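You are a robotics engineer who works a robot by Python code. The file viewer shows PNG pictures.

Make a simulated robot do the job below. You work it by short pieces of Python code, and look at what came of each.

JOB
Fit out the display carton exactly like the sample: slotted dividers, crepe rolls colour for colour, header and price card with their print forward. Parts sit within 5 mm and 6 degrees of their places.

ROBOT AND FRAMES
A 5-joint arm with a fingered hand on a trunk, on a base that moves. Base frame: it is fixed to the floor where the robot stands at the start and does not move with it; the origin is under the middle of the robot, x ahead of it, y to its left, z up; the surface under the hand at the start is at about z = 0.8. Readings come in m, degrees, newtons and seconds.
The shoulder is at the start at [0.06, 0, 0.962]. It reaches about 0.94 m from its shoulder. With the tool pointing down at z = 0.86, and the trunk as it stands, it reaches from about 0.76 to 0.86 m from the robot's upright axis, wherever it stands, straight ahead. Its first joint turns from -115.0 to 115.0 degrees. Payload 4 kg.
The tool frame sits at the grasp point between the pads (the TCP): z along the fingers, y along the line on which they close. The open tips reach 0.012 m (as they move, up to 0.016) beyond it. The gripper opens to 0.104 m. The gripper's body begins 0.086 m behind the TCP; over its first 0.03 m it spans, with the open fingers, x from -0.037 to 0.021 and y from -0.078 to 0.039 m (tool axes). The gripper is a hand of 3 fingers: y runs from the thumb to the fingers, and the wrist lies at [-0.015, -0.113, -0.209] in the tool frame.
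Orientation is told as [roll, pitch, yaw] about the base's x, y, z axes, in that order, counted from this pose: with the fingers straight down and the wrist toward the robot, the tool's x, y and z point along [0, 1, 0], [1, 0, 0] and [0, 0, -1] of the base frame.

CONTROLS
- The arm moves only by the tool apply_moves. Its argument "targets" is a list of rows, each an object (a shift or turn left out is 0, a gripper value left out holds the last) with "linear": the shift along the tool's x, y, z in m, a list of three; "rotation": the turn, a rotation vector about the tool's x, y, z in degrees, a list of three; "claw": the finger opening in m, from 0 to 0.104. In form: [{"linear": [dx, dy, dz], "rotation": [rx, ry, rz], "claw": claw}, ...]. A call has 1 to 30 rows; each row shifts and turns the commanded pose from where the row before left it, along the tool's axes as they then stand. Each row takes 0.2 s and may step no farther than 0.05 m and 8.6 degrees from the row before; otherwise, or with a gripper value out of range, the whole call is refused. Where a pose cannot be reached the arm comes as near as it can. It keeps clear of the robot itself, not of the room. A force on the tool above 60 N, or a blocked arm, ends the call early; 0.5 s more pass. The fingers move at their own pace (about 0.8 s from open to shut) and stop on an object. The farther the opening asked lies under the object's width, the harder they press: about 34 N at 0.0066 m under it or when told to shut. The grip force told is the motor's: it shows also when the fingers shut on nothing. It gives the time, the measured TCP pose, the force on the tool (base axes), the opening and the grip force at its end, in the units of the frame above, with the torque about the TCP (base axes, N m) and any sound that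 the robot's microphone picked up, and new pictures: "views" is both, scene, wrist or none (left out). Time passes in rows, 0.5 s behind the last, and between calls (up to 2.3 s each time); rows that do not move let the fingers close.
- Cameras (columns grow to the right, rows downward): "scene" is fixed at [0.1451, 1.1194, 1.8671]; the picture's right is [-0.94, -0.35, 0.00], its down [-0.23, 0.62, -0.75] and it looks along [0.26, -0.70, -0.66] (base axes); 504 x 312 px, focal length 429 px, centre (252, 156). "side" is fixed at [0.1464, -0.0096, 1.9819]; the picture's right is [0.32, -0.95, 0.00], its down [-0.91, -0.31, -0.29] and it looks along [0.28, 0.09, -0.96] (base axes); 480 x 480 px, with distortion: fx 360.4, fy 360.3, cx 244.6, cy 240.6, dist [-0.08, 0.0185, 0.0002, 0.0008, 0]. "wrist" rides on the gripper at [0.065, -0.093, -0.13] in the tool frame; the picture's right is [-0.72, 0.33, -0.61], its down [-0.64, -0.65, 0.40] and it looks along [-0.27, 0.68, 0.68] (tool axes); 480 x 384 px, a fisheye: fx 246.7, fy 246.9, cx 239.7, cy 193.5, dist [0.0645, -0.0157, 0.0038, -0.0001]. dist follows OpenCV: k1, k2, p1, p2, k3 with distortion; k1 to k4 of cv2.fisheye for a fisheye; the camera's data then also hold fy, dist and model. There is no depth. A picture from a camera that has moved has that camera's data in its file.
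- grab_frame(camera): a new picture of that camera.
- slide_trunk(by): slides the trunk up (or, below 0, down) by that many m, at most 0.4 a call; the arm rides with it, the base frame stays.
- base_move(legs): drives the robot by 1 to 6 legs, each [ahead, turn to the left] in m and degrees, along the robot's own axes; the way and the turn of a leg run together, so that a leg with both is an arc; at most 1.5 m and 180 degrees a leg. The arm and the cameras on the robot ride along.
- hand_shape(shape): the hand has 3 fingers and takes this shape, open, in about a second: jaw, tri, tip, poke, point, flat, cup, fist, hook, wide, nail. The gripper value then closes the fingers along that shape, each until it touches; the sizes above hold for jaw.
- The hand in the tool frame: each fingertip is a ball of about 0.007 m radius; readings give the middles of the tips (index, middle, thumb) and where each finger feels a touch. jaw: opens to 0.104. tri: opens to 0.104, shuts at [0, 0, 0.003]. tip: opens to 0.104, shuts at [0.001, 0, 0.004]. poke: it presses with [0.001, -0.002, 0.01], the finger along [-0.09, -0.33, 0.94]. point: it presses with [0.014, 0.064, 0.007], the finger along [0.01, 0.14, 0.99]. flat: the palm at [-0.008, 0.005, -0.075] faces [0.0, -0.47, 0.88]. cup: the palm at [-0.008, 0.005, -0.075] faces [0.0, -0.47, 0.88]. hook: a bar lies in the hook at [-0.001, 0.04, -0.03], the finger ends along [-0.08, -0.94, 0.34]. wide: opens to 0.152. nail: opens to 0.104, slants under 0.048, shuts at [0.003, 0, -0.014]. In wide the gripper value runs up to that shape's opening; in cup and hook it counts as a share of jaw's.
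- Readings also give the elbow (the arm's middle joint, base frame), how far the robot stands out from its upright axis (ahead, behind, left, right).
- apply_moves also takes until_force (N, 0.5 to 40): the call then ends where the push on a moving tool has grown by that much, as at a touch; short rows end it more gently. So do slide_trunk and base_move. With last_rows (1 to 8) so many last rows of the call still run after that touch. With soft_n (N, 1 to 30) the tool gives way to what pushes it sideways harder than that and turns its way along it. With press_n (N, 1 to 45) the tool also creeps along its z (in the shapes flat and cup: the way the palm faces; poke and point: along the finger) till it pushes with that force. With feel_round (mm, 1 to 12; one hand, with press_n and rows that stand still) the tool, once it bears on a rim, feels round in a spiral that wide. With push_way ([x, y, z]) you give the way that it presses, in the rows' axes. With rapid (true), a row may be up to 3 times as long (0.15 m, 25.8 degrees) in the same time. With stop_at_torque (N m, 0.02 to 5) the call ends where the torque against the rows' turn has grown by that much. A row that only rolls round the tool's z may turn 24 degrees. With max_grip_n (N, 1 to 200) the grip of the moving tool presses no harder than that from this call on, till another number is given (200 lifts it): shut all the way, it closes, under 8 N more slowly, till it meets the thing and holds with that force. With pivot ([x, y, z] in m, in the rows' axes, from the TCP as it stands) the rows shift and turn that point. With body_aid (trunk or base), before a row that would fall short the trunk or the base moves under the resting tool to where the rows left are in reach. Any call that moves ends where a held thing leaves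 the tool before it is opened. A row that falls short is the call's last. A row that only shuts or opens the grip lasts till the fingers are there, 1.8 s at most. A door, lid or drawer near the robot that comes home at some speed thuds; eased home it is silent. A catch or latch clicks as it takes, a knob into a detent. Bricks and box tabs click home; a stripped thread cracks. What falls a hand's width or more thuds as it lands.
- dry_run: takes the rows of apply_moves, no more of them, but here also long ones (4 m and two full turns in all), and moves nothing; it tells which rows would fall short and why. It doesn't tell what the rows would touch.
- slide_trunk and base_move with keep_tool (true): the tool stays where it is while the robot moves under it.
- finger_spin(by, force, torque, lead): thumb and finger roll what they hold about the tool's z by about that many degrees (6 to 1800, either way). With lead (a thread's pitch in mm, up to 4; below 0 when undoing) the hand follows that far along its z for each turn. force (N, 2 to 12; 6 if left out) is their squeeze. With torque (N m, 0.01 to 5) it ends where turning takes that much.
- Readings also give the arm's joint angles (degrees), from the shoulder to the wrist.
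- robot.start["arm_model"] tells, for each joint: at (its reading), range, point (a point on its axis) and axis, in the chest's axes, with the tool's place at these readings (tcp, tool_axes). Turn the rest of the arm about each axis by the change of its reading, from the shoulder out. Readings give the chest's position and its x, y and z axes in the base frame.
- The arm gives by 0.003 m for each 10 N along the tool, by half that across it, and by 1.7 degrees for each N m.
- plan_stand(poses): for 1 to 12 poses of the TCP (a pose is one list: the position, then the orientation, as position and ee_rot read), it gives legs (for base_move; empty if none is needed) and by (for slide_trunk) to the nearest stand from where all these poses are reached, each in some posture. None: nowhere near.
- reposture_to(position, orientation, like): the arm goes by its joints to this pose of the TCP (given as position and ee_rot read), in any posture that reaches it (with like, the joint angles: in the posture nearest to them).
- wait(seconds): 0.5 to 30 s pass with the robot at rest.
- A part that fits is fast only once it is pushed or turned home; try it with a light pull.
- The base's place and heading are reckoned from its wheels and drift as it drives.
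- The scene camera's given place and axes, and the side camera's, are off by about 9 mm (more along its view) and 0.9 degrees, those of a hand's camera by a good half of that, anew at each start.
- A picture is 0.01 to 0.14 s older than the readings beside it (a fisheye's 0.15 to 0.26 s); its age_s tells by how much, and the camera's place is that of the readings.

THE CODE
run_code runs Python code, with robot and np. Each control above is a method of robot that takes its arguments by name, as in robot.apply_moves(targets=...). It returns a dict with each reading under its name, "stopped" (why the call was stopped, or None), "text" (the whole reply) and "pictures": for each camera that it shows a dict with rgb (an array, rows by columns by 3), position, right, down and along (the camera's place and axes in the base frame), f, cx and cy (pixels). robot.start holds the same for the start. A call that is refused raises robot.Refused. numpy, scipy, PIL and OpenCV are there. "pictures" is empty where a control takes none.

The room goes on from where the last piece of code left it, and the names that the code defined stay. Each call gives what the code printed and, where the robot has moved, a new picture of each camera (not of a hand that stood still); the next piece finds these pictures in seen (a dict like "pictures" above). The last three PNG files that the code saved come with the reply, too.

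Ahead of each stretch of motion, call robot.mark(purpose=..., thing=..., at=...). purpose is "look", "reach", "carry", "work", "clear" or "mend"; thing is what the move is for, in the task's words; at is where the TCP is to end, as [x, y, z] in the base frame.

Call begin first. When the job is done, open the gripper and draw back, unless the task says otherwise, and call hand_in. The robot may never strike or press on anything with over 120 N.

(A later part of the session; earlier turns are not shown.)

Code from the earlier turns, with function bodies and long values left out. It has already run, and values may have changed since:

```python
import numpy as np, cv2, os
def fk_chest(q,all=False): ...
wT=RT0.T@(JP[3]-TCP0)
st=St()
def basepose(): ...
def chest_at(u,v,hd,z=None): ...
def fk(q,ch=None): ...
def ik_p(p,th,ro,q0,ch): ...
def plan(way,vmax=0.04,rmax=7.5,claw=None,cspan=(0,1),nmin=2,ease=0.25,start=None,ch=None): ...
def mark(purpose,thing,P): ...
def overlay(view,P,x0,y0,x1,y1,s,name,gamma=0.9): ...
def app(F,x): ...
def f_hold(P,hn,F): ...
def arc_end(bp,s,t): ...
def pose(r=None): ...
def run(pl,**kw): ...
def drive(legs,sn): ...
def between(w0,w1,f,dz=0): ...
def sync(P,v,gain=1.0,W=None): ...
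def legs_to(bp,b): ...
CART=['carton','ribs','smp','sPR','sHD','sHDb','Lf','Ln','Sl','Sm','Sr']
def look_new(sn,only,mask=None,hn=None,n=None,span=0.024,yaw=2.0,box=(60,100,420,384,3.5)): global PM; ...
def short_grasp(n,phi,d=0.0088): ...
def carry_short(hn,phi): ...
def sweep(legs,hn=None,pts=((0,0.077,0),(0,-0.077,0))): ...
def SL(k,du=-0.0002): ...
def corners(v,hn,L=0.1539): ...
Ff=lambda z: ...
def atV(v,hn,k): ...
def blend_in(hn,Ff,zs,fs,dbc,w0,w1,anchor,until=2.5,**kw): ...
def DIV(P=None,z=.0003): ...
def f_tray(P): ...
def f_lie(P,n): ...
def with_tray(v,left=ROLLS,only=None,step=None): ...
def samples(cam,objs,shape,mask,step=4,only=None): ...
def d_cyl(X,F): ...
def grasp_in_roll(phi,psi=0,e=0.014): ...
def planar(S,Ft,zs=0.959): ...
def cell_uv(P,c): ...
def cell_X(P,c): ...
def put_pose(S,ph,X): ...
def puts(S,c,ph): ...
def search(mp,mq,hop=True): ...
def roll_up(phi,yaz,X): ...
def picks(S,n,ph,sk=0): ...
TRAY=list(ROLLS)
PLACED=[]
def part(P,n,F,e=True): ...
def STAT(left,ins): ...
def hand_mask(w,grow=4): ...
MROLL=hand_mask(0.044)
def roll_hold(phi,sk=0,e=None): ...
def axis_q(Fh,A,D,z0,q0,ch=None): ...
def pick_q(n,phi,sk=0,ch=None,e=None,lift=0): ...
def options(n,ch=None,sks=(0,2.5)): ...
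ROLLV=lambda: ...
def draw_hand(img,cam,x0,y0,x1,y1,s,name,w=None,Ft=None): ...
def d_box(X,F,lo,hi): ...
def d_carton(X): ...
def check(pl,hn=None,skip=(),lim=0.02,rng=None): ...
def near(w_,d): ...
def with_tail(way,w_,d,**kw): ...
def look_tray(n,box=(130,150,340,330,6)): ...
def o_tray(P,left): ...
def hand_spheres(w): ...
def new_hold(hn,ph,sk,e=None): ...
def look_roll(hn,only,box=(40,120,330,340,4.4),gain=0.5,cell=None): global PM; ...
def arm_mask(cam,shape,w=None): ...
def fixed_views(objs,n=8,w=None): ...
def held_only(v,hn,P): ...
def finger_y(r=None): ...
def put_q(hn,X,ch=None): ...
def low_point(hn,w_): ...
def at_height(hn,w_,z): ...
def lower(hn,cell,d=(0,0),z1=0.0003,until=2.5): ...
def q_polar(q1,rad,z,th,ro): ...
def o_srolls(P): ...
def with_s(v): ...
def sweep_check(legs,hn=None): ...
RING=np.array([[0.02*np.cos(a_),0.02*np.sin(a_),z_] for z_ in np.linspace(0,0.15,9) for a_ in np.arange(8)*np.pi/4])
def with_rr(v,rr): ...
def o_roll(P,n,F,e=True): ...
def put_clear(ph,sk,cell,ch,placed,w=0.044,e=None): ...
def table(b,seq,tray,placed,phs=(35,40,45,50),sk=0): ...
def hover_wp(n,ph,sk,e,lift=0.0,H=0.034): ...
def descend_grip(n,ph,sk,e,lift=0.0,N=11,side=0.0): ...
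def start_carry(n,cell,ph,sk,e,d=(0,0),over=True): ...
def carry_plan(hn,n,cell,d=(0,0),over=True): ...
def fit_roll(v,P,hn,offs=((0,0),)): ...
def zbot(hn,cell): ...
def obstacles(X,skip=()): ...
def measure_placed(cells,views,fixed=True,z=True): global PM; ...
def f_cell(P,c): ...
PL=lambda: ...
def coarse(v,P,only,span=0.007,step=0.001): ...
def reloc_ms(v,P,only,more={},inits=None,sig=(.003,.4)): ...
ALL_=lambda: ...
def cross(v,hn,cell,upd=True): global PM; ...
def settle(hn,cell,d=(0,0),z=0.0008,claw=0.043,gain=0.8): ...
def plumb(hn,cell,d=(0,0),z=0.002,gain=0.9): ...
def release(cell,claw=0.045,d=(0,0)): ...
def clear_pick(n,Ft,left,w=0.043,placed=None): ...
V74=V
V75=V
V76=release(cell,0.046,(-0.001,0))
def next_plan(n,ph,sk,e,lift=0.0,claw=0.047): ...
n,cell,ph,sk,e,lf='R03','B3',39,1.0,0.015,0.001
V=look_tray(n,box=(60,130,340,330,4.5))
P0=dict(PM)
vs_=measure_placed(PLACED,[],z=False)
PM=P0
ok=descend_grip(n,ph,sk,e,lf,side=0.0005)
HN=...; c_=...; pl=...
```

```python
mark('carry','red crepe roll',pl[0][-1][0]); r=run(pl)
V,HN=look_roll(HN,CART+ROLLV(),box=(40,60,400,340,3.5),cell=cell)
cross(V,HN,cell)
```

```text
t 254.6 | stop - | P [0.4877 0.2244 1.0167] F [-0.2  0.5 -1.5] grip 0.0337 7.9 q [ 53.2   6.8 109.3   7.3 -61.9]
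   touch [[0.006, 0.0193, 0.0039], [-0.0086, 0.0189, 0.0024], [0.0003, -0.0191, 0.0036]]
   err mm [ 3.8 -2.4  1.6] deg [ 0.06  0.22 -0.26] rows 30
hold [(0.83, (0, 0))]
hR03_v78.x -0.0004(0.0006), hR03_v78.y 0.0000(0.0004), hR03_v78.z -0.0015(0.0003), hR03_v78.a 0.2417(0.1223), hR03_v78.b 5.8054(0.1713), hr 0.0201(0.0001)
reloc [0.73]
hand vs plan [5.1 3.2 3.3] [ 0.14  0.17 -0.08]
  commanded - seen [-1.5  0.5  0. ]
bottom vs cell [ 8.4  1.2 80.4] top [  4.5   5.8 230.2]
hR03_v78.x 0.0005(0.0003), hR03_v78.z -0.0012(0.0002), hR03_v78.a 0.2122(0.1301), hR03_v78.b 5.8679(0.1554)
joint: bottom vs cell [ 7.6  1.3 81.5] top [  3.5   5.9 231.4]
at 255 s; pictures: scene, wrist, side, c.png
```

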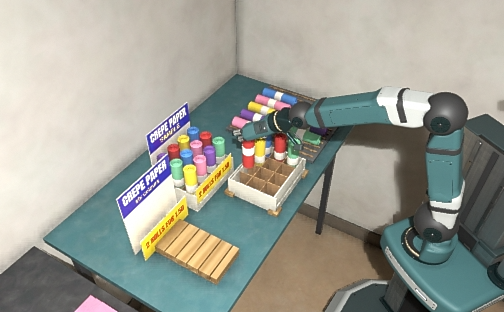

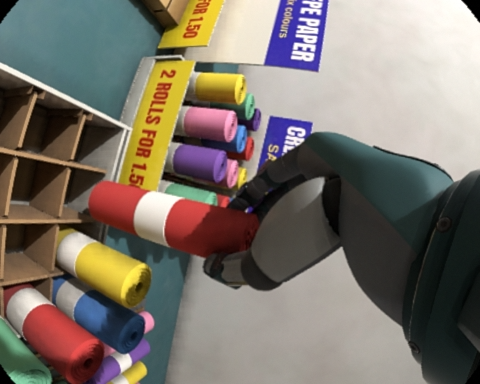

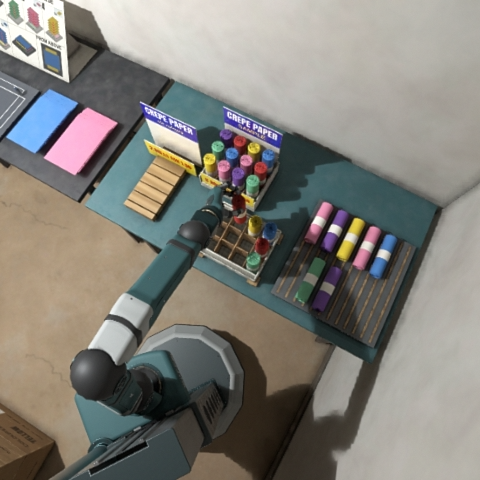

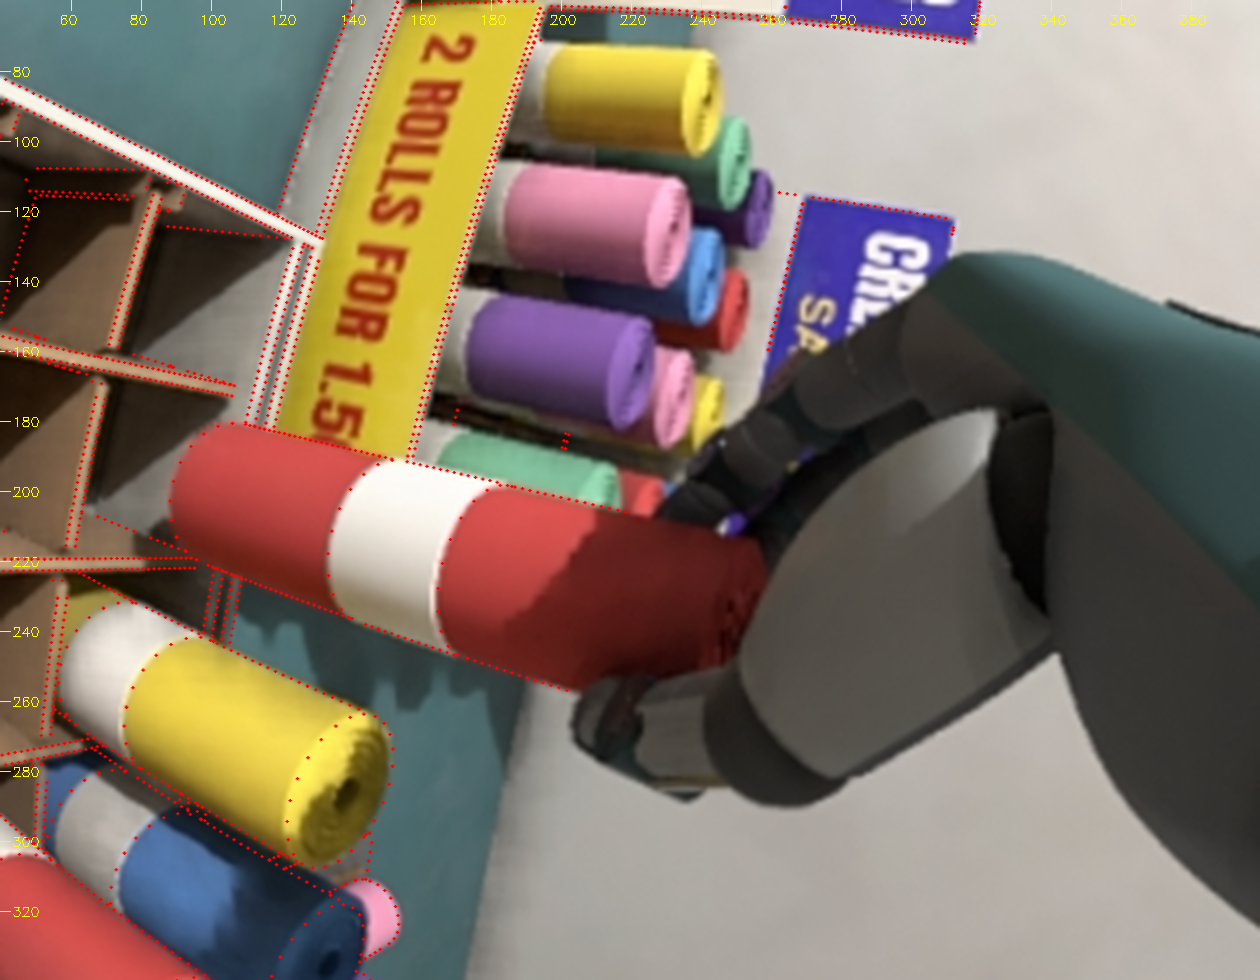

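```python
d=(0.0,0.002)
r=lower(HN,cell,d,z1=0.003)
V,HN=look_roll(HN,CART+ROLLV(),box=(40,60,400,340,3.5),cell=cell)
cross(V,HN,cell)
```

```text
correction mm [-2.3 -4.   0.2] q [ 0.5  0.  -1.   2.5  2.2]
  rows 18 q min [ 53.   7. 109.  -3. -61.] max [ 53.7  12.3 115.2   8.6 -59.7] {}
t 258.5 | stop - | P [0.4844 0.2264 0.9398] F [ 0.  -0.6  1.7] grip 0.0337 7.8 q [ 53.6  12.2 115.3  -2.7 -59.7]
   touch [[0.0064, 0.0196, 0.0042], [-0.0086, 0.0185, 0.0023], [-0.0002, -0.0199, 0.0028]]
   err mm [-0.9  0.  -0.3] deg [-0.06 -0.04 -0.03] rows 18
hold [(0.7, (0, 0))]
hR03_v79.x 0.0000(0.0006), hR03_v79.y 0.0005(0.0004), hR03_v79.z -0.0015(0.0003), hR03_v79.a 0.2495(0.2525), hR03_v79.b 7.1346(0.3135), hr 0.0200(0.0001)
reloc [0.67]
hand vs plan [-1.3 -0.1 -2. ] [-0.12 -0.    0.09]
  commanded - seen [0.3 0.  0.2]
bottom vs cell [ 1.1 -0.8 -0. ] top [ -1.2   1.9 149.9]
hR03_v79.x 0.0002(0.0003), hR03_v79.z -0.0011(0.0003), hR03_v79.a 0.2926(0.2696), hR03_v79.b 6.9548(0.3179)
joint: bottom vs cell [ 0.5 -0.6  1.1] top [ -1.4   1.8 151.1]
at 259 s; pictures: scene, wrist, side, c.png
```

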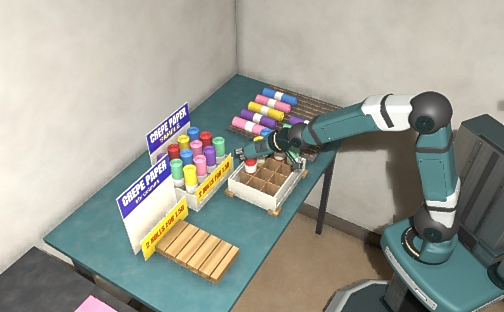

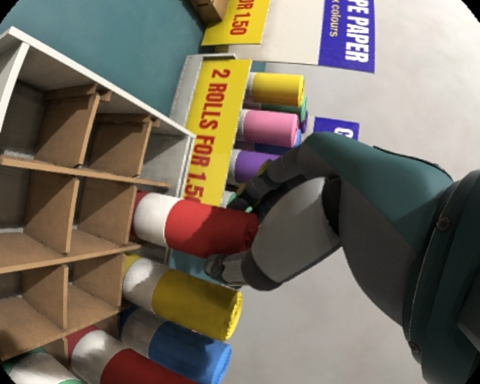

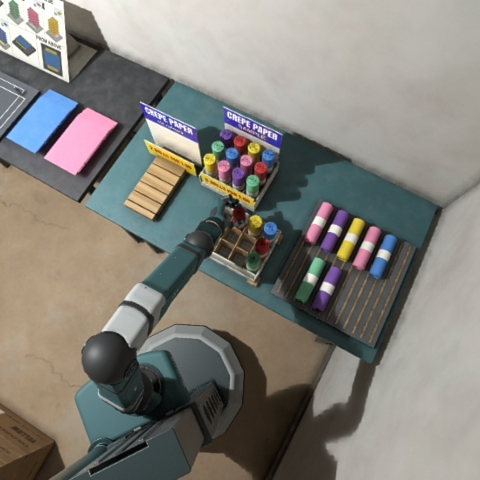

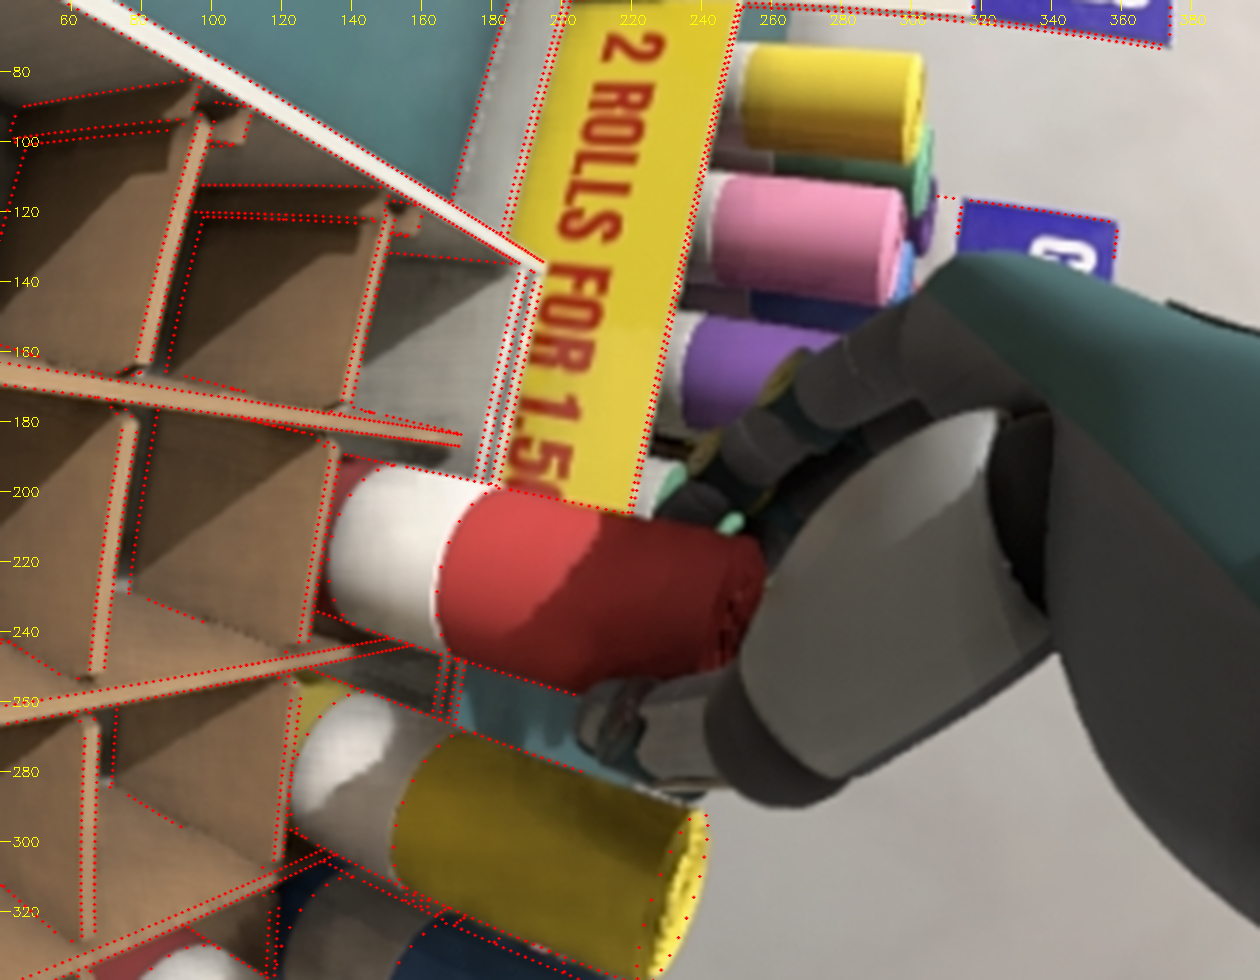

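```python
V=release(cell,0.046,(0.0005,-0.0005))
measure_placed([cell],[V],z=False,fixed=True)
```

```text
t 259.7 | stop - | P [0.4845 0.2279 0.9359] F [ 0.2  0.2 -0.2] grip 0.0462 0.0 q [ 53.6  12.3 115.4  -2.8 -59.7]
   mean force [0.08, -0.02, 0.76]
   tips [[0.0059, 0.0306, 0.0041], [-0.0107, 0.0305, 0.003], [-0.0002, -0.0307, 0.0033]]
reloc [0.61, 0.61, 0.61, 0.61, 0.21]
hand vs plan [-0.3  0.2 -2. ] [-0.05  0.02  0.03]
  commanded - seen [ 0.3 -0.4  0.8]
v80 n 52 / 59 med|r| 0.15
scene_now n 29 / 29 med|r| 0.34
side_now n 19 / 26 med|r| 0.29
{'B3': [-0.2, -0.5]} rfz 0.81
at 260 s; pictures: scene, wrist, side
```

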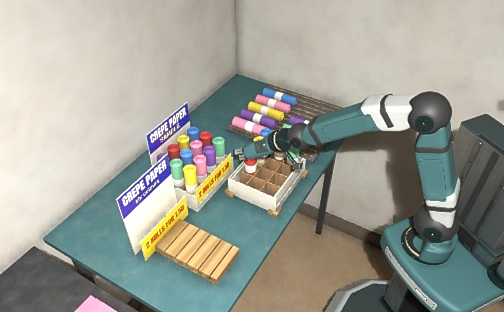

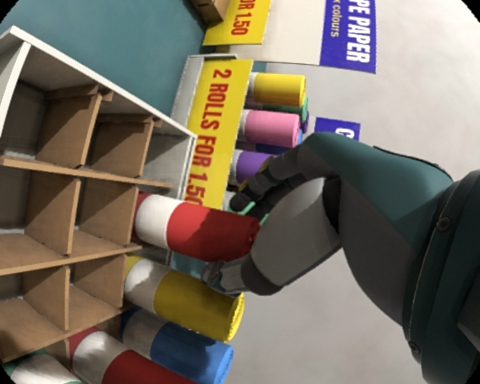

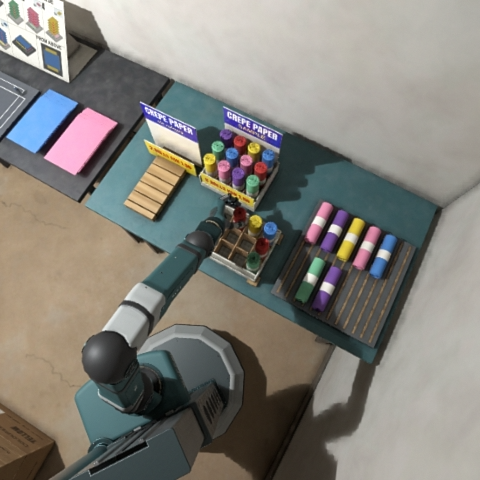

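```python
bp=basepose(); print(bp,TRAY,PLACED)
for s,t in[(0.12,2),(0.18,3),(0.24,3),(0.28,3)]:
    b=arc_end(bp,s,t); print('---',s,t,np.round(b,3),'leg gap',round(np.hypot(0.355-b[0],0.667-b[1])-0.326,3))
    table(b,[('R11','B4'),('R10','M2')],TRAY,PLACED,phs=(25,30,35,40,45),sk=1)
```

```text
[-0.1378  0.1756 55.9777] ['R01', 'R02', 'R10', 'R11', 'R12', 'R13', 'R14'] ['B1', 'M1', 'B2', 'F1', 'B3']
--- 0.12 2 [-0.072  0.276 57.978] leg gap 0.253
R11 B4 phi 35 psi -19 q1 94 q3 78 {'R02': (6.0, 'm'), 'R10': (5.9, 't'), 'R12': (-14.8, 'i'), 'tray': (-3.9, 'm'), 'rail': (2.3, 'm')} | put 44 {} (-9, 131)
R11 B4 phi 40 psi -17 q1 94 q3 83 {'R02': (3.1, 'm'), 'R10': (5.3, 't'), 'R12': (-13.7, 'i'), 'tray': (-3.5, 'm'), 'rail': (2.7, 'm')} | put 42 {} (-8, 128)
R11 B4 phi 45 psi -15 q1 94 q3 88 {'R02': (0.3, 'm'), 'R10': (4.6, 't'), 'R12': (-12.9, 'i'), 'tray': (-3.1, 'm'), 'rail': (3.1, 'm')} | put 39 {} (-6, 125)
R10 M2 phi 45 psi -20 q1 90 q3 95 {'R01': (-2.5, 'm'), 'tray': (-5.4, 'm'), 'rail': (1.6, 'm')} | put 26 {'B2': (-2.3, 'm'), 'B3': (-2.9, 'i')} (-11, 130)
--- 0.18 3 [-0.041  0.327 58.978] leg gap 0.196
R11 B4 phi 30 psi -17 q1 100 q3 72 {'R10': (5.4, 't'), 'R12': (-14.2, 'i'), 'tray': (-2.5, 'm'), 'rail': (3.2, 'm')} | put 40 {} (-15, 137)
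R11 B4 phi 35 psi -15 q1 100 q3 78 {'R10': (4.5, 't'), 'R12': (-12.2, 'i'), 'tray': (-1.7, 'm'), 'rail': (3.9, 'm')} | put 38 {} (-13, 135)
R11 B4 phi 40 psi -11 q1 100 q3 84 {'R02': (6.3, 'm'), 'R10': (3.7, 't'), 'R12': (-10.5, 'i'), 'tray': (-0.8, 'm'), 'rail': (4.7, 'm')} | put 36 {} (-12, 132)
R11 B4 phi 45 psi -8 q1 100 q3 89 {'R02': (4.3, 'm'), 'R10': (2.5, 't'), 'R12': (-9.7, 'm'), 'tray': (0.2, 'm'), 'rail': (5.6, 'm')} | put 33 {} (-10, 129)
R10 M2 phi 35 psi -18 q1 96 q3 87 {'R01': (6.6, 'm'), 'tray': (-3.5, 'm'), 'rail': (2.6, 'm')} | put 25 {'B2': (-1.6, 'm'), 'B3': (-3.8, 'i')} (-16, 138)
R10 M2 phi 40 psi -16 q1 96 q3 92 {'R01': (3.8, 'm'), 'tray': (-3.0, 'm'), 'rail': (3.1, 'm')} | put 22 {'B2': (-3.9, 'm'), 'B3': (-5.3, 'i')} (-14, 135)
R10 M2 phi 45 psi -14 q1 96 q3 96 {'R01': (1.2, 'm'), 'tray': (-2.5, 'm'), 'rail': (3.6, 'm')} | put 20 {'B2': (-6.8, 'm'), 'B3': (-5.7, 'i')} (-13, 132)
--- 0.24 3 [-0.009  0.378 58.978] leg gap 0.139
R11 B4 phi 25 psi -17 q1 105 q3 63 {'R10': (5.2, 't'), 'R12': (-13.6, 'i'), 'tray': (-1.6, 'm'), 'rail': (3.8, 'm')} | put 35 {} (-19, 143)
R11 B4 phi 30 psi -13 q1 105 q3 72 {'R10': (4.0, 't'), 'R12': (-11.1, 'i'), 'tray': (-0.4, 'm'), 'rail': (4.8, 'm')} | put 34 {} (-18, 141)
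R11 B4 phi 35 psi -9 q1 105 q3 79 {'R10': (3.1, 't'), 'R12': (-9.3, 'm'), 'tray': (1.0, 'm'), 'rail': (5.9, 'm')} | put 32 {} (-16, 138)
R11 B4 phi 40 psi -5 q1 105 q3 85 {'R10': (1.5, 't'), 'R12': (-9.5, 'm'), 'tray': (2.5, 'm')} | put 29 {} (-15, 135)
R11 B4 phi 45 psi 0 q1 105 q3 90 {'R10': (-0.9, 't'), 'R12': (-9.8, 'm'), 'tray': (4.5, 'm')} | put 27 {} (-13, 132)
R10 M2 phi 25 psi -20 q1 101 q3 75 {'tray': (-2.8, 'm'), 'rail': (2.9, 'm')} | put 21 {'B2': (-2.0, 'm'), 'B3': (-5.7, 'i')} (-19, 143)
R10 M2 phi 30 psi -16 q1 101 q3 82 {'tray': (-2.0, 'm'), 'rail': (3.6, 'm')} | put 20 {'B2': (-3.8, 'm'), 'B3': (-6.7, 'i')} (-18, 141)
R10 M2 phi 35 psi -13 q1 101 q3 88 {'tray': (-1.1, 'm'), 'rail': (4.4, 'm')} | put 18 {'B2': (-5.9, 'm'), 'B3': (-7.5, 'i')} (-17, 138)
R10 M2 phi 40 psi -10 q1 101 q3 93 {'tray': (-0.1, 'm'), 'rail': (5.3, 'm')} | put 15 {'B2': (-8.6, 'm'), 'B3': (-7.8, 'i')} (-15, 136)
R10 M2 phi 45 psi -6 q1 101 q3 98 {'R01': (5.6, 'm'), 'tray': (1.1, 'm'), 'rail': (6.3, 'm'), 'M1': (-8.3, 'a'), 'F1': (-5.1, 'a')} | put 13 {'B2': (-9.9, 'm'), 'B3': (-6.3, 'i')} (-13, 133)
--- 0.28 3 [ 0.013  0.412 58.978] leg gap 0.101
R11 B4 phi 25 psi -14 q1 108 q3 62 {'R10': (4.4, 't'), 'R12': (-11.8, 'i'), 'tray': (-0.3, 'm'), 'rail': (4.8, 'm')} | put 31 {} (-20, 144)
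R11 B4 phi 30 psi -10 q1 108 q3 71 {'R10': (3.2, 't'), 'R12': (-9.2, 'm'), 'tray': (1.3, 'm'), 'rail': (6.1, 'm')} | put 29 {} (-19, 142)
R11 B4 phi 35 psi -5 q1 108 q3 79 {'R10': (1.6, 't'), 'R12': (-9.3, 'm'), 'tray': (3.1, 'm')} | put 27 {} (-18, 139)
R11 B4 phi 40 psi 0 q1 108 q3 85 {'R10': (-0.9, 't'), 'R12': (-9.5, 'm'), 'tray': (5.3, 'm')} | put 25 {} (-16, 137)
R10 M2 phi 25 psi -17 q1 104 q3 75 {'tray': (-1.7, 'm'), 'rail': (3.7, 'm')} | put 17 {'B2': (-4.8, 'm'), 'B3': (-8.2, 'i')} (-19, 143)
R10 M2 phi 30 psi -13 q1 104 q3 82 {'tray': (-0.5, 'm'), 'rail': (4.7, 'm')} | put 15 {'B2': (-6.9, 'm'), 'B3': (-8.6, 'i')} (-18, 141)
R10 M2 phi 35 psi -9 q1 104 q3 88 {'tray': (0.8, 'm'), 'rail': (5.8, 'm')} | put 13 {'B2': (-9.2, 'm'), 'B3': (-8.5, 'i')} (-16, 138)
R10 M2 phi 40 psi -5 q1 104 q3 94 {'tray': (2.3, 'm'), 'M1': (-5.4, 'a')} | put 11 {'B2': (-9.9, 'm'), 'B3': (-7.8, 'i')} (-15, 135)
R10 M2 phi 45 psi -1 q1 104 q3 98 {'tray': (4.2, 'm'), 'M1': (-23.3, 'a'), 'F1': (-19.1, 'a')} | put 8 {'B2': (-11.4, 'm'), 'B3': (-5.6, 'i')} (-13, 132)
at 260 s; pictures: none, as the robot has not moved
```

```python
for s,t,ph_ in[(0.24,3,35),(0.24,3,38),(0.26,3,33),(0.26,3,36)]:
    b=arc_end(bp,s,t); ch=chest_at(*b); print('---',s,ph_,np.round(b,3))
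    q,ps,Fg=pick_q('R11',ph_,1.0,ch,e=0.0145,lift=0.001); print('psi',round(ps,1),np.round(q,1))
    for du,dz in[(0,0),(-0.006,0),(-0.010,0),(-0.012,0.002),(-0.013,0.008),(-0.013,0.016),(-0.013,0.034)]:
        Ft=(Fg[0],Fg[1]+[du,0,dz]); print(du,dz,{k:(float(v[0]),v[1][0]) for k,v in clear_pick('R11',Ft,TRAY,0.046,PLACED).items() if v[0]<12})
```

```text
--- 0.24 35 [-0.009  0.378 58.978]
psi -9.3 [104.6  44.6  78.3  14.9  57.9]
0 0 {'R10': (3.3, 't'), 'R12': (-10.8, 'm'), 'tray': (1.9, 'm'), 'rail': (6.3, 'm')}
-0.006 0 {'R02': (8.6, 'm'), 'R10': (3.3, 't'), 'R12': (-8.1, 'i'), 'tray': (1.9, 'm'), 'rail': (6.3, 'm')}
-0.01 0 {'R02': (5.2, 'm'), 'R10': (3.3, 't'), 'R12': (-8.1, 'i'), 'tray': (1.9, 'm'), 'rail': (6.3, 'm')}
-0.012 0.002 {'R02': (4.8, 'm'), 'R10': (3.9, 't'), 'R12': (-6.9, 'i'), 'tray': (3.9, 'm'), 'rail': (7.3, 'm')}
-0.013 0.008 {'R02': (7.3, 'm'), 'R10': (6.1, 't'), 'R12': (-3.2, 'i'), 'rail': (11.2, 'm')}
-0.013 0.016 {'R02': (11.8, 'm'), 'R10': (10.5, 't'), 'R12': (1.4, 'm')}
-0.013 0.034 {'R12': (9.4, 'm')}
--- 0.24 38 [-0.009  0.378 58.978]
psi -6.7 [104.6  43.6  82.1   8.3  58.4]
0 0 {'R10': (2.5, 't'), 'R12': (-10.9, 'm'), 'tray': (2.8, 'm'), 'rail': (7.1, 'm')}
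-0.006 0 {'R02': (7.7, 'm'), 'R10': (2.5, 't'), 'R12': (-6.7, 'i'), 'tray': (2.8, 'm'), 'rail': (7.1, 'm')}
-0.01 0 {'R02': (4.6, 'm'), 'R10': (2.5, 't'), 'R12': (-6.7, 'i'), 'tray': (2.8, 'm'), 'rail': (7.1, 'm')}
-0.012 0.002 {'R02': (4.1, 'm'), 'R10': (3.3, 't'), 'R12': (-5.4, 'i'), 'tray': (4.8, 'm'), 'rail': (8.2, 'm')}
-0.013 0.008 {'R02': (6.8, 'm'), 'R10': (5.3, 't'), 'R12': (-1.8, 'i')}
-0.013 0.016 {'R02': (11.6, 'm'), 'R10': (9.5, 't'), 'R12': (1.3, 'm')}
-0.013 0.034 {'R12': (10.2, 'm')}
--- 0.26 33 [ 0.002  0.395 58.978]
psi -9.0 [106.1  45.7  75.6  17.8  55.4]
0 0 {'R10': (3.3, 't'), 'R12': (-10.8, 'm'), 'tray': (2.3, 'm'), 'rail': (6.6, 'm')}
-0.006 0 {'R02': (10.1, 'm'), 'R10': (3.3, 't'), 'R12': (-7.9, 'i'), 'tray': (2.3, 'm'), 'rail': (6.6, 'm')}
-0.01 0 {'R02': (6.8, 'm'), 'R10': (3.3, 't'), 'R12': (-7.9, 'i'), 'tray': (2.3, 'm'), 'rail': (6.6, 'm')}
-0.012 0.002 {'R02': (6.2, 'm'), 'R10': (3.8, 't'), 'R12': (-6.7, 'i'), 'tray': (4.3, 'm'), 'rail': (7.6, 'm')}
-0.013 0.008 {'R02': (8.5, 'm'), 'R10': (6.0, 't'), 'R12': (-3.1, 'i'), 'rail': (11.6, 'm')}
-0.013 0.016 {'R10': (10.3, 't'), 'R12': (1.6, 'm')}
-0.013 0.034 {'R12': (9.9, 'm')}
--- 0.26 36 [ 0.002  0.395 58.978]
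psi -6.3 [106.1  44.5  79.7  10.8  56. ]
0 0 {'R10': (2.4, 't'), 'R12': (-10.9, 'm'), 'tray': (3.3, 'm'), 'rail': (7.4, 'm')}
-0.006 0 {'R02': (9.3, 'm'), 'R10': (2.4, 't'), 'R12': (-6.4, 'i'), 'tray': (3.3, 'm'), 'rail': (7.4, 'm')}
-0.01 0 {'R02': (6.3, 'm'), 'R10': (2.4, 't'), 'R12': (-6.4, 'i'), 'tray': (3.3, 'm'), 'rail': (7.4, 'm')}
-0.012 0.002 {'R02': (5.7, 'm'), 'R10': (3.2, 't'), 'R12': (-5.1, 'i'), 'tray': (5.3, 'm'), 'rail': (8.5, 'm')}
-0.013 0.008 {'R02': (8.2, 'm'), 'R10': (5.2, 't'), 'R12': (-1.6, 'i')}
-0.013 0.016 {'R10': (9.3, 't'), 'R12': (1.5, 'm')}
-0.013 0.034 {'R12': (10.7, 'm')}
at 260 s; pictures: none, as the robot has not moved
```

```python
def fmt(o,lim=12): return {k:(float(v[0]),v[1][0]) for k,v in o.items() if v[0]<lim}
print('Plan A approach')
for s,t,ph_ in[(0.24,3,42),(0.28,3,38),(0.28,3,42),(0.31,3,38)]:
    b=arc_end(bp,s,t); ch=chest_at(*b)
    q,ps,Fg=pick_q('R11',ph_,1.0,ch,e=0.013,lift=0.001); print('---',s,ph_,'psi',round(ps,1),np.round(q,1))
    for du,dz in[(0,0),(-0.012,0.001),(-0.016,0.002),(-0.020,0.003),(-0.018,0.008),(-0.016,0.016)]:
        Ft=(Fg[0],Fg[1]+[du,0,dz]); print('  ',du,dz,fmt(clear_pick('R11',Ft,TRAY,0.045,PLACED),9))
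print('M2 with F2 present')
for s in(0.05,0,-0.05,-0.1):
    ch=chest_at(*arc_end(bp,s,0))
    for ph_,e_ in((30,0.015),(35,0.0145)):
        print(s,ph_,put_clear(ph_,1,'M2',ch,PLACED+['B4','F2'],e=e_),'| with M3:',put_clear(ph_,1,'M2',ch,PLACED+['B4','M3'],e=e_))
```

```text
Plan A approach
--- 0.24 42 psi -3.0 [104.7  42.7  87.   -1.1  58.8]
   0 0 {'R10': (1.4, 't'), 'R12': (-9.6, 'm'), 'tray': (4.3, 'm'), 'rail': (7.9, 'm')}
   -0.012 0.001 {'R02': (2.1, 'm'), 'R10': (2.1, 't'), 'R12': (-3.6, 'i'), 'tray': (5.3, 'm'), 'rail': (8.5, 'm')}
   -0.016 0.002 {'R02': (-0.3, 'm'), 'R10': (3.2, 't'), 'R12': (-2.4, 'i'), 'tray': (6.3, 'm')}
   -0.02 0.003 {'R02': (-2.4, 'm'), 'R10': (4.6, 't'), 'R12': (0.7, 'i'), 'tray': (7.3, 'm')}
   -0.018 0.008 {'R02': (1.9, 'm'), 'R10': (5.3, 't'), 'R12': (1.9, 'i')}
   -0.016 0.016 {'R02': (8.6, 'm'), 'R10': (8.6, 't'), 'R12': (5.5, 'm')}
--- 0.28 38 psi -1.8 [107.6  44.2  82.7   3.5  53.9]
   0 0 {'R10': (1.1, 't'), 'R12': (-9.4, 'm'), 'tray': (5.4, 'm'), 'rail': (8.7, 'm')}
   -0.012 0.001 {'R02': (5.4, 'm'), 'R10': (1.8, 't'), 'R12': (-2.9, 'i'), 'tray': (6.4, 'm')}
   -0.016 0.002 {'R02': (2.8, 'm'), 'R10': (3.0, 't'), 'R12': (-2.0, 'i'), 'tray': (7.4, 'm')}
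   -0.02 0.003 {'R02': (0.2, 'm'), 'R10': (4.6, 't'), 'R12': (0.8, 'i')}
   -0.018 0.008 {'R02': (4.9, 'm'), 'R10': (5.0, 't'), 'R12': (2.4, 'i')}
   -0.016 0.016 {'R10': (8.2, 't'), 'R12': (6.1, 'm')}
--- 0.28 42 psi 2.8 [107.6  43.6  87.4  -6.7  53.9]
   0 0 {'R10': (-1.1, 't'), 'R12': (-9.6, 'm'), 'tray': (7.4, 'm')}
   -0.012 0.001 {'R02': (5.6, 'm'), 'R10': (0.6, 't'), 'R12': (-0.2, 'i'), 'tray': (8.4, 'm')}
   -0.016 0.002 {'R02': (3.4, 'm'), 'R10': (2.5, 't'), 'R12': (0.8, 'i')}
   -0.02 0.003 {'R02': (1.2, 'm'), 'R10': (4.1, 't'), 'R12': (2.8, 'i')}
   -0.018 0.008 {'R02': (5.7, 'm'), 'R10': (4.2, 't'), 'R12': (5.1, 'i')}
   -0.016 0.016 {'R10': (6.9, 't'), 'R12': (6.2, 'm')}
--- 0.31 38 psi 2.3 [109.8  44.9  82.8  -0.5  50.5]
   0 0 {'R10': (-0.7, 't'), 'R12': (-9.4, 'm'), 'tray': (7.6, 'm')}
   -0.012 0.001 {'R02': (7.7, 'm'), 'R10': (0.7, 't'), 'R12': (-0.5, 'i')}
   -0.016 0.002 {'R02': (5.2, 'm'), 'R10': (2.5, 't'), 'R12': (0.3, 'i')}
   -0.02 0.003 {'R02': (2.8, 'm'), 'R10': (4.2, 't'), 'R12': (2.4, 'i')}
   -0.018 0.008 {'R02': (7.3, 'm'), 'R10': (4.3, 't'), 'R12': (4.8, 'i')}
   -0.016 0.016 {'R10': (7.0, 't'), 'R12': (6.8, 'm')}
M2 with F2 present
0.05 30 (41, {'B2': (6.9, 'm'), 'B3': (2.0, 'm'), 'F2': (-13.0, 't')}, (-12, 135)) | with M3: (41, {'B2': (6.9, 'm'), 'B3': (2.0, 'm'), 'M3': (-13.9, 'i')}, (-12, 135))
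0.05 35 (39, {'B2': (5.4, 'm'), 'B3': (1.2, 'm'), 'F2': (-12.4, 't')}, (-11, 133)) | with M3: (39, {'B2': (5.4, 'm'), 'B3': (1.2, 'm'), 'M3': (-11.5, 'i')}, (-11, 133))
0 30 (46, {'B3': (4.5, 'm'), 'F2': (-13.0, 't')}, (-9, 132)) | with M3: (46, {'B3': (4.5, 'm'), 'M3': (-16.6, 'i')}, (-9, 132))
0 35 (44, {'B2': (7.6, 'm'), 'B3': (3.1, 'm'), 'F2': (-11.1, 't')}, (-7, 129)) | with M3: (44, {'B2': (7.6, 'm'), 'B3': (3.1, 'm'), 'M3': (-14.2, 'i')}, (-7, 129))
-0.05 30 (50, {'B3': (6.5, 'm'), 'F2': (-12.4, 't')}, (-5, 127)) | with M3: (50, {'B3': (6.5, 'm'), 'M3': (-17.2, 'i')}, (-5, 127))
-0.05 35 (48, {'B3': (5.0, 'm'), 'F2': (-11.1, 't')}, (-3, 124)) | with M3: (48, {'B3': (5.0, 'm'), 'M3': (-15.0, 'i')}, (-3, 124))
-0.1 30 (54, {'F2': (-10.9, 't')}, (0, 122)) | with M3: (54, {'M3': (-19.5, 'i')}, (0, 122))
-0.1 35 (52, {'B3': (6.9, 'm'), 'F2': (-10.0, 't')}, (1, 119)) | with M3: (52, {'B3': (6.9, 'm'), 'M3': (-17.5, 'i')}, (1, 119))
at 260 s; pictures: none, as the robot has not moved
```

```python
def clear_at(q,ch,hn=None,w=None,skip=()):
    p,R=fk(q,ch); nm,X,r_=hand_spheres(w or (0.038 if hn else st.claw)); X=X@R.T+p
    c,Rc=ch; el=c+Rc@fk_chest(q,True)[2][2]; wr=p+R@wT; X=np.vstack([X,[wr+(el-wr)*f for f in(.15,.3,.5,.75,1)]]); r_=np.r_[r_,[.042,.045,.05,.055,.06]]; nm=np.r_[nm,['fore']*5]
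    if hn: F=f_hold(PM,hn,(R,p)); X=np.vstack([X,RING@F[0].T+F[1]]); r_=np.r_[r_,np.zeros(len(RING))]; nm=np.r_[nm,['roll']*len(RING)]
    return {k:(float((d-r_).min()),str(nm[(d-r_).argmin()])) for k,d in obstacles(X,skip).items()}
def check_drive(legs,q,hn=None,lim=0.06):
    b=basepose(); best={}
    for s_,t_ in legs:
        for f in np.linspace(0,1,9):
            bb=arc_end(b,s_*f,t_*f)
            for k,v in clear_at(q,chest_at(*bb),hn).items():
                if v[0]<best.get(k,(lim,))[0]: best[k]=v
        b=arc_end(b,s_,t_)
    print('drive ends',np.round(b,3),{k:(round(v[0]*1e3),v[1]) for k,v in best.items()})
bC=np.array([0.0,0.42,58.0]); legs=legs_to(bp,bC); print(legs); chC=chest_at(*bC)
for ph_ in(38,40):
    q,ps,Fg=pick_q('R11',ph_,1.0,chC,e=0.013,lift=0.001); print(ph_,ps,np.round(q,1),put_clear(ph_,1,'B4',chC,PLACED))
for ph_ in(31,33,35):
    q_,ps,F_=pick_q('R10',ph_,1.0,chC,e=0.015,lift=0.002); print('R10',ph_,round(ps,1),np.round(q_,1),fmt(clear_pick('R10',F_,['R01','R02','R12'],0.046,PLACED),30))
q,ps,Fg=pick_q('R11',39,1.0,chC,e=0.013,lift=0.001)
for H in(0.06,0.09):
    qh=ik_p(Fg[1]+[-0.02,0,H],q[1:4].sum(),q[4],q,chC)[0]; print(H,np.round(qh,1),np.round(fk(qh)[0],3)); check_drive(legs,qh)
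```

```text
[[np.float64(0.14036681537131046), np.float64(8.194249067979651)], [np.float64(0.14036681537131046), np.float64(-6.171945367050558)]]
38 -2.3223157414270426 [106.4  46.4  78.4   6.   54.4] (25, {}, (-14, 135))
40 -0.11893527200780471 [106.4  45.9  80.9   0.9  54.5] (24, {}, (-14, 134))
R10 31 -13.0 [103.2  43.1  78.4  21.7  57.5] {'tray': (1.6, 'm'), 'rail': (5.6, 'm')}
R10 33 -11.5 [103.2  42.3  81.   17.5  58. ] {'tray': (2.1, 'm'), 'rail': (6.0, 'm'), 'B1': (27.7, 'a'), 'M1': (26.3, 'a')}
R10 35 -9.9 [103.2  41.5  83.6  13.2  58.5] {'tray': (2.6, 'm'), 'rail': (6.5, 'm'), 'B1': (23.1, 'a'), 'M1': (18.0, 'a')}
0.06 [107.5  38.9  81.9   8.5  54.4] [ 0.387 -0.333  0.897]
drive ends [-0.    0.42 58.  ] {'wall': (4, 'middle'), 'R02': (32, 'middle'), 'R01': (41, 'thumb'), 'R12': (32, 'middle'), 'R13': (42, 'middle'), 'R11': (37, 'middle'), 'R10': (42, 'thumb')}
0.09 [107.5  36.8  80.3  12.2  54.4] [ 0.387 -0.333  0.927]
drive ends [-0.    0.42 58.  ] {'wall': (4, 'middle'), 'R02': (60, 'middle'), 'R12': (60, 'middle')}
at 260 s; pictures: none, as the robot has not moved
```

```python
def lift_to(wh,claw=0.046,zmid=1.0):
    w_=(pose()[0],st.q); up=near(w_,[0,0,0.062])
    pre=[near(w_,[0,0,z]) for z in(0.003,0.011,0.023,0.037)]; s0=(pre[-1][0],fk(pre[-1][1])[1])
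    a=between(up,wh,0.45); a=near(a,[0,0,max(0,zmid-a[0][2])])
    poses,claws,J=plan([between(up,a,0.12,0.002),a,wh],vmax=0.04,rmax=7.5,claw=claw,cspan=(0.3,0.7),start=s0)
    return [(p,fk(q)[1]) for p,q in pre]+poses,[st.claw]*4+claws,[q for p,q in pre]+J
for H,q1 in((0.14,99),(0.16,97),(0.14,102)):
    qh=ik_p(Fg[1]+[-0.02,0,H],q[1:4].sum(),q[4],q,chC)[0]; qh[0]=q1; print(H,np.round(qh,1),np.round(fk(qh)[0],3),np.round(fk(qh,chC)[0],3)); check_drive(legs,qh,lim=0.09)
    pl=lift_to((fk(qh)[0],qh)); check(pl,rng=(4,0),lim=0.05)
```

```text
0.14 [99.  34.  76.5 18.8 54.4] [ 0.465 -0.254  0.977] [0.617 0.012 0.975]
drive ends [-0.    0.42 58.  ] {'wall': (79, 'middle')}
  rows 27 q min [ 54.   8.  76.  -2. -60.] max [ 99.   34.  115.1  18.8  54.4] {'B2': (25.1, 'thumb', 4), 'B3': (15.1, 'index', 4), 'B1': (36.1, 'thumb', 9), 'M1': (33.6, 'thumb', 10)}
0.16 [97.  33.2 74.6 21.5 54.4] [ 0.481 -0.234  0.997] [0.633 0.032 0.995]
drive ends [-0.    0.42 58.  ] {}
  rows 27 q min [ 54.   8.  75.  -2. -60.] max [ 97.   33.2 115.1  21.5  54.4] {'B2': (25.1, 'thumb', 4), 'B3': (15.2, 'index', 4), 'B1': (35.1, 'thumb', 9), 'M1': (33.5, 'thumb', 10)}
0.14 [102.   34.   76.5  18.8  54.4] [ 0.439 -0.283  0.977] [ 0.592 -0.018  0.975]
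drive ends [-0.    0.42 58.  ] {'wall': (51, 'middle')}
  rows 27 q min [ 54.   7.  76.  -2. -60.] max [102.   34.  115.1  18.8  54.4] {'B2': (25.0, 'thumb', 4), 'B3': (15.0, 'index', 4), 'B1': (38.5, 'thumb', 9), 'M1': (34.0, 'thumb', 9)}
at 260 s; pictures: none, as the robot has not moved
```

```python
qh=ik_p(Fg[1]+[-0.02,0,0.14],q[1:4].sum(),q[4],q,chC)[0]; qh[0]=99
pl=lift_to((fk(qh)[0],qh))
mark('reach','purple crepe roll',Fg[1]); r=run(pl)
legs=legs_to(basepose(),bC+[0.004,0.006,0]); SN='st15'; r=drive(legs,SN)
V,_=look_new(SN,CART+ROLLV(),mask=MROLL,box=(0,60,400,384,3))
```

```text
t 265.5 | stop - | P [ 0.4615 -0.2547  0.9752] F [ 0.1 -0.3  0. ] grip 0.0465 0.0 q [99.1 34.1 76.6 18.7 54.7]
   err mm [-3.1 -0.6 -2. ] deg [ 0.21  0.09 -0.43] rows 27
t 268.0 | stop - | P [0.619  0.0168 0.9748] F [0.4 0.2 0.4] grip 0.0465 0.2 q [99.  34.  76.8 18.5 54.6]
planned [ 0.004  0.426 58.   ] by wheels [ 0.0056  0.4275 57.6969]
search [[3.6096, 0.0015, -0.009, 0.0], [3.5658, 0.0, -0.009, 0.0], [3.5343, 0.003, -0.009, 0.0]] median 2.32
v81 n 211 / 247 med|r| 0.37
st15.x 0.0442(0.0008), st15.y -0.0002(0.0007), st15.c -3.5047(0.0777), v81.z 0.0030(0.0004), v81.a -0.0616(0.1097), v81.b 0.3022(0.1058)
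score 0.45
NOT SYNCED
at 268 s; pictures: scene, wrist, side, c.png
```

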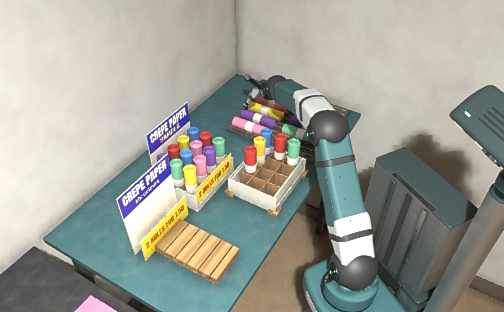

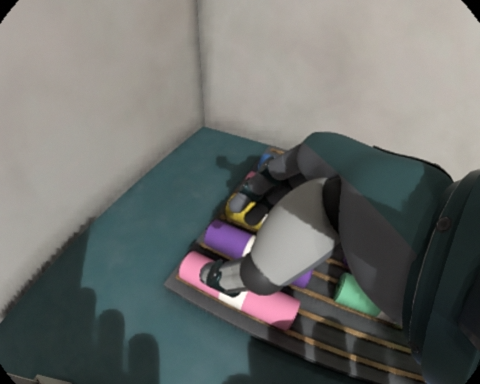

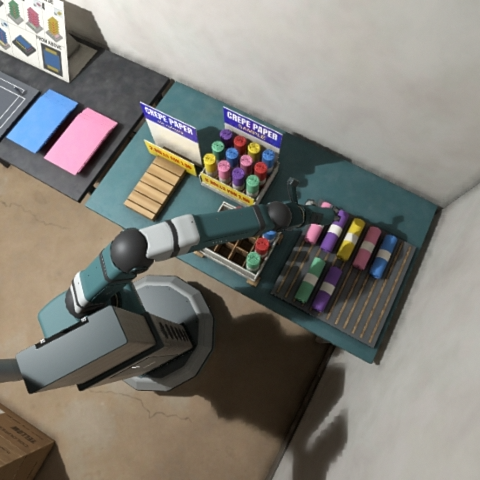

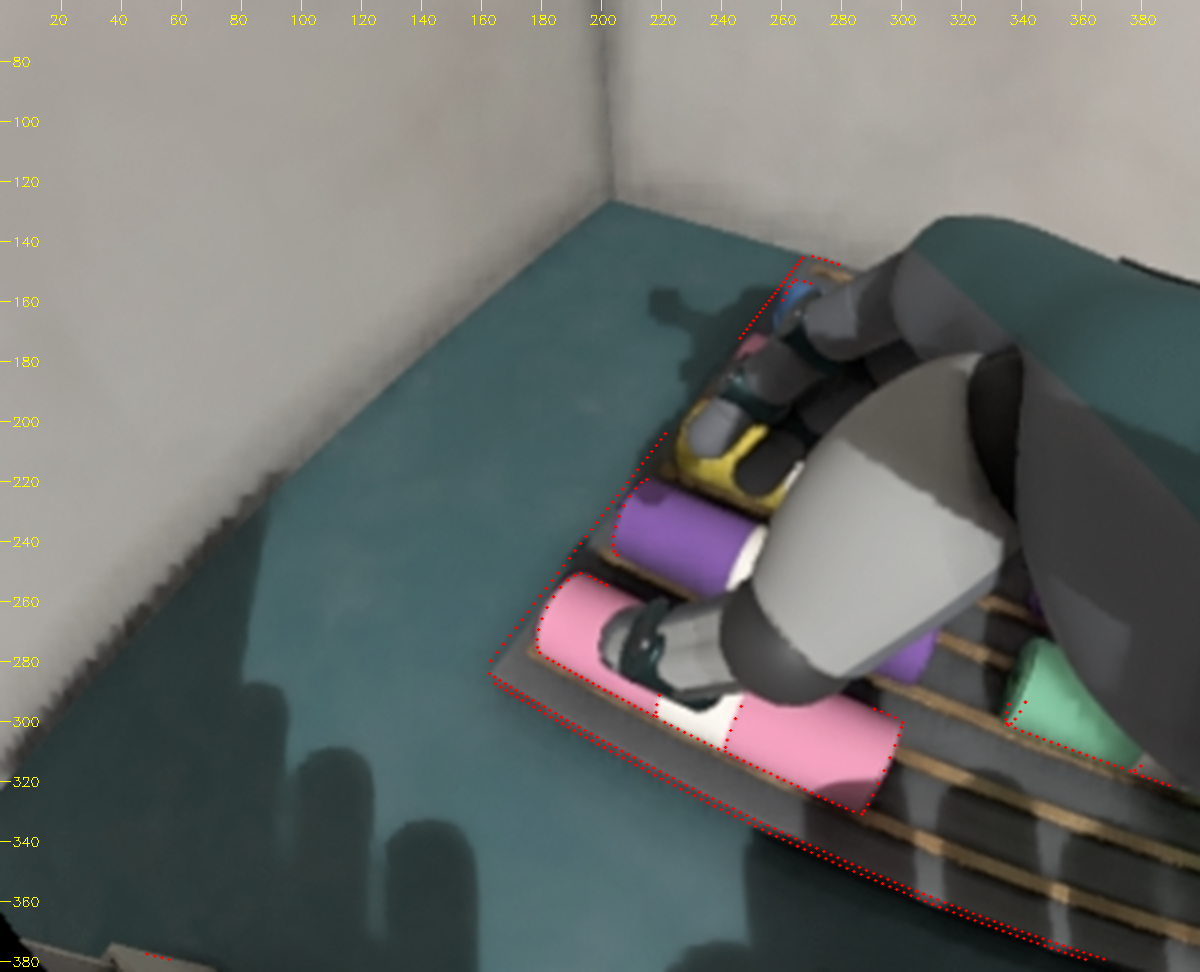

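```python
sync(PM,V,1.0,V['W_']); print(basepose())
n,cell,ph,sk,e,lf='R11','B4',39,1.0,0.013,0.001
q,ps,Fg=pick_q(n,ph,sk,e=e,lift=lf); print(ps,np.round(q,1)); wg=(Fg[1],q)
wh=near(wg,[-0.016,0,0.032]); w_=(pose()[0],st.q)
pl=with_tail([between(w_,wh,0.6,0.012)],wh,[0,0,0.007],vmax=0.035,rmax=7); check(pl,lim=0.04)
```

```text
commanded - seen [0. 0. 0.]
[ 0.006   0.4181 57.6419]
-1.076109472734845 [106.3  45.   81.4   3.   54. ]
  rows 8 q min [100.  34.  78.   5.  54.] max [107.2  40.5  83.7  17.6  54.6] {'R11': (14.8, 'middle', 7), 'R01': (30.8, 'middle', 7), 'R02': (22.0, 'middle', 7), 'R10': (18.3, 'thumb', 7), 'R12': (13.7, 'middle', 7)}
at 268 s; pictures: none, as the robot has not moved
```

```python
r=run(pl); V=look_tray(n,box=(130,130,380,340,5))
```

```text
t 270.0 | stop - | P [ 0.5472 -0.0704  0.8676] F [-0.4  0.3 -0.7] grip 0.0465 0.1 q [107.2  40.6  83.5   5.3  53.9]
   err mm [ 0.6 -0.3  0.2] deg [0.12 0.32 0.16] rows 8
reloc [0.57, 0.58, 0.58, 0.58, 0.3]
R11.u -0.0003(0.0001), R11.v 0.0002(0.0001)
hand vs plan [-0.3  2.4  2.3] [-0.17 -0.17  0.16]
  commanded - seen [-0.1  0.1  0.2]
tool in roll [ 38.8   2.3 153.1]
at 270 s; pictures: scene, wrist, side, c.png
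```

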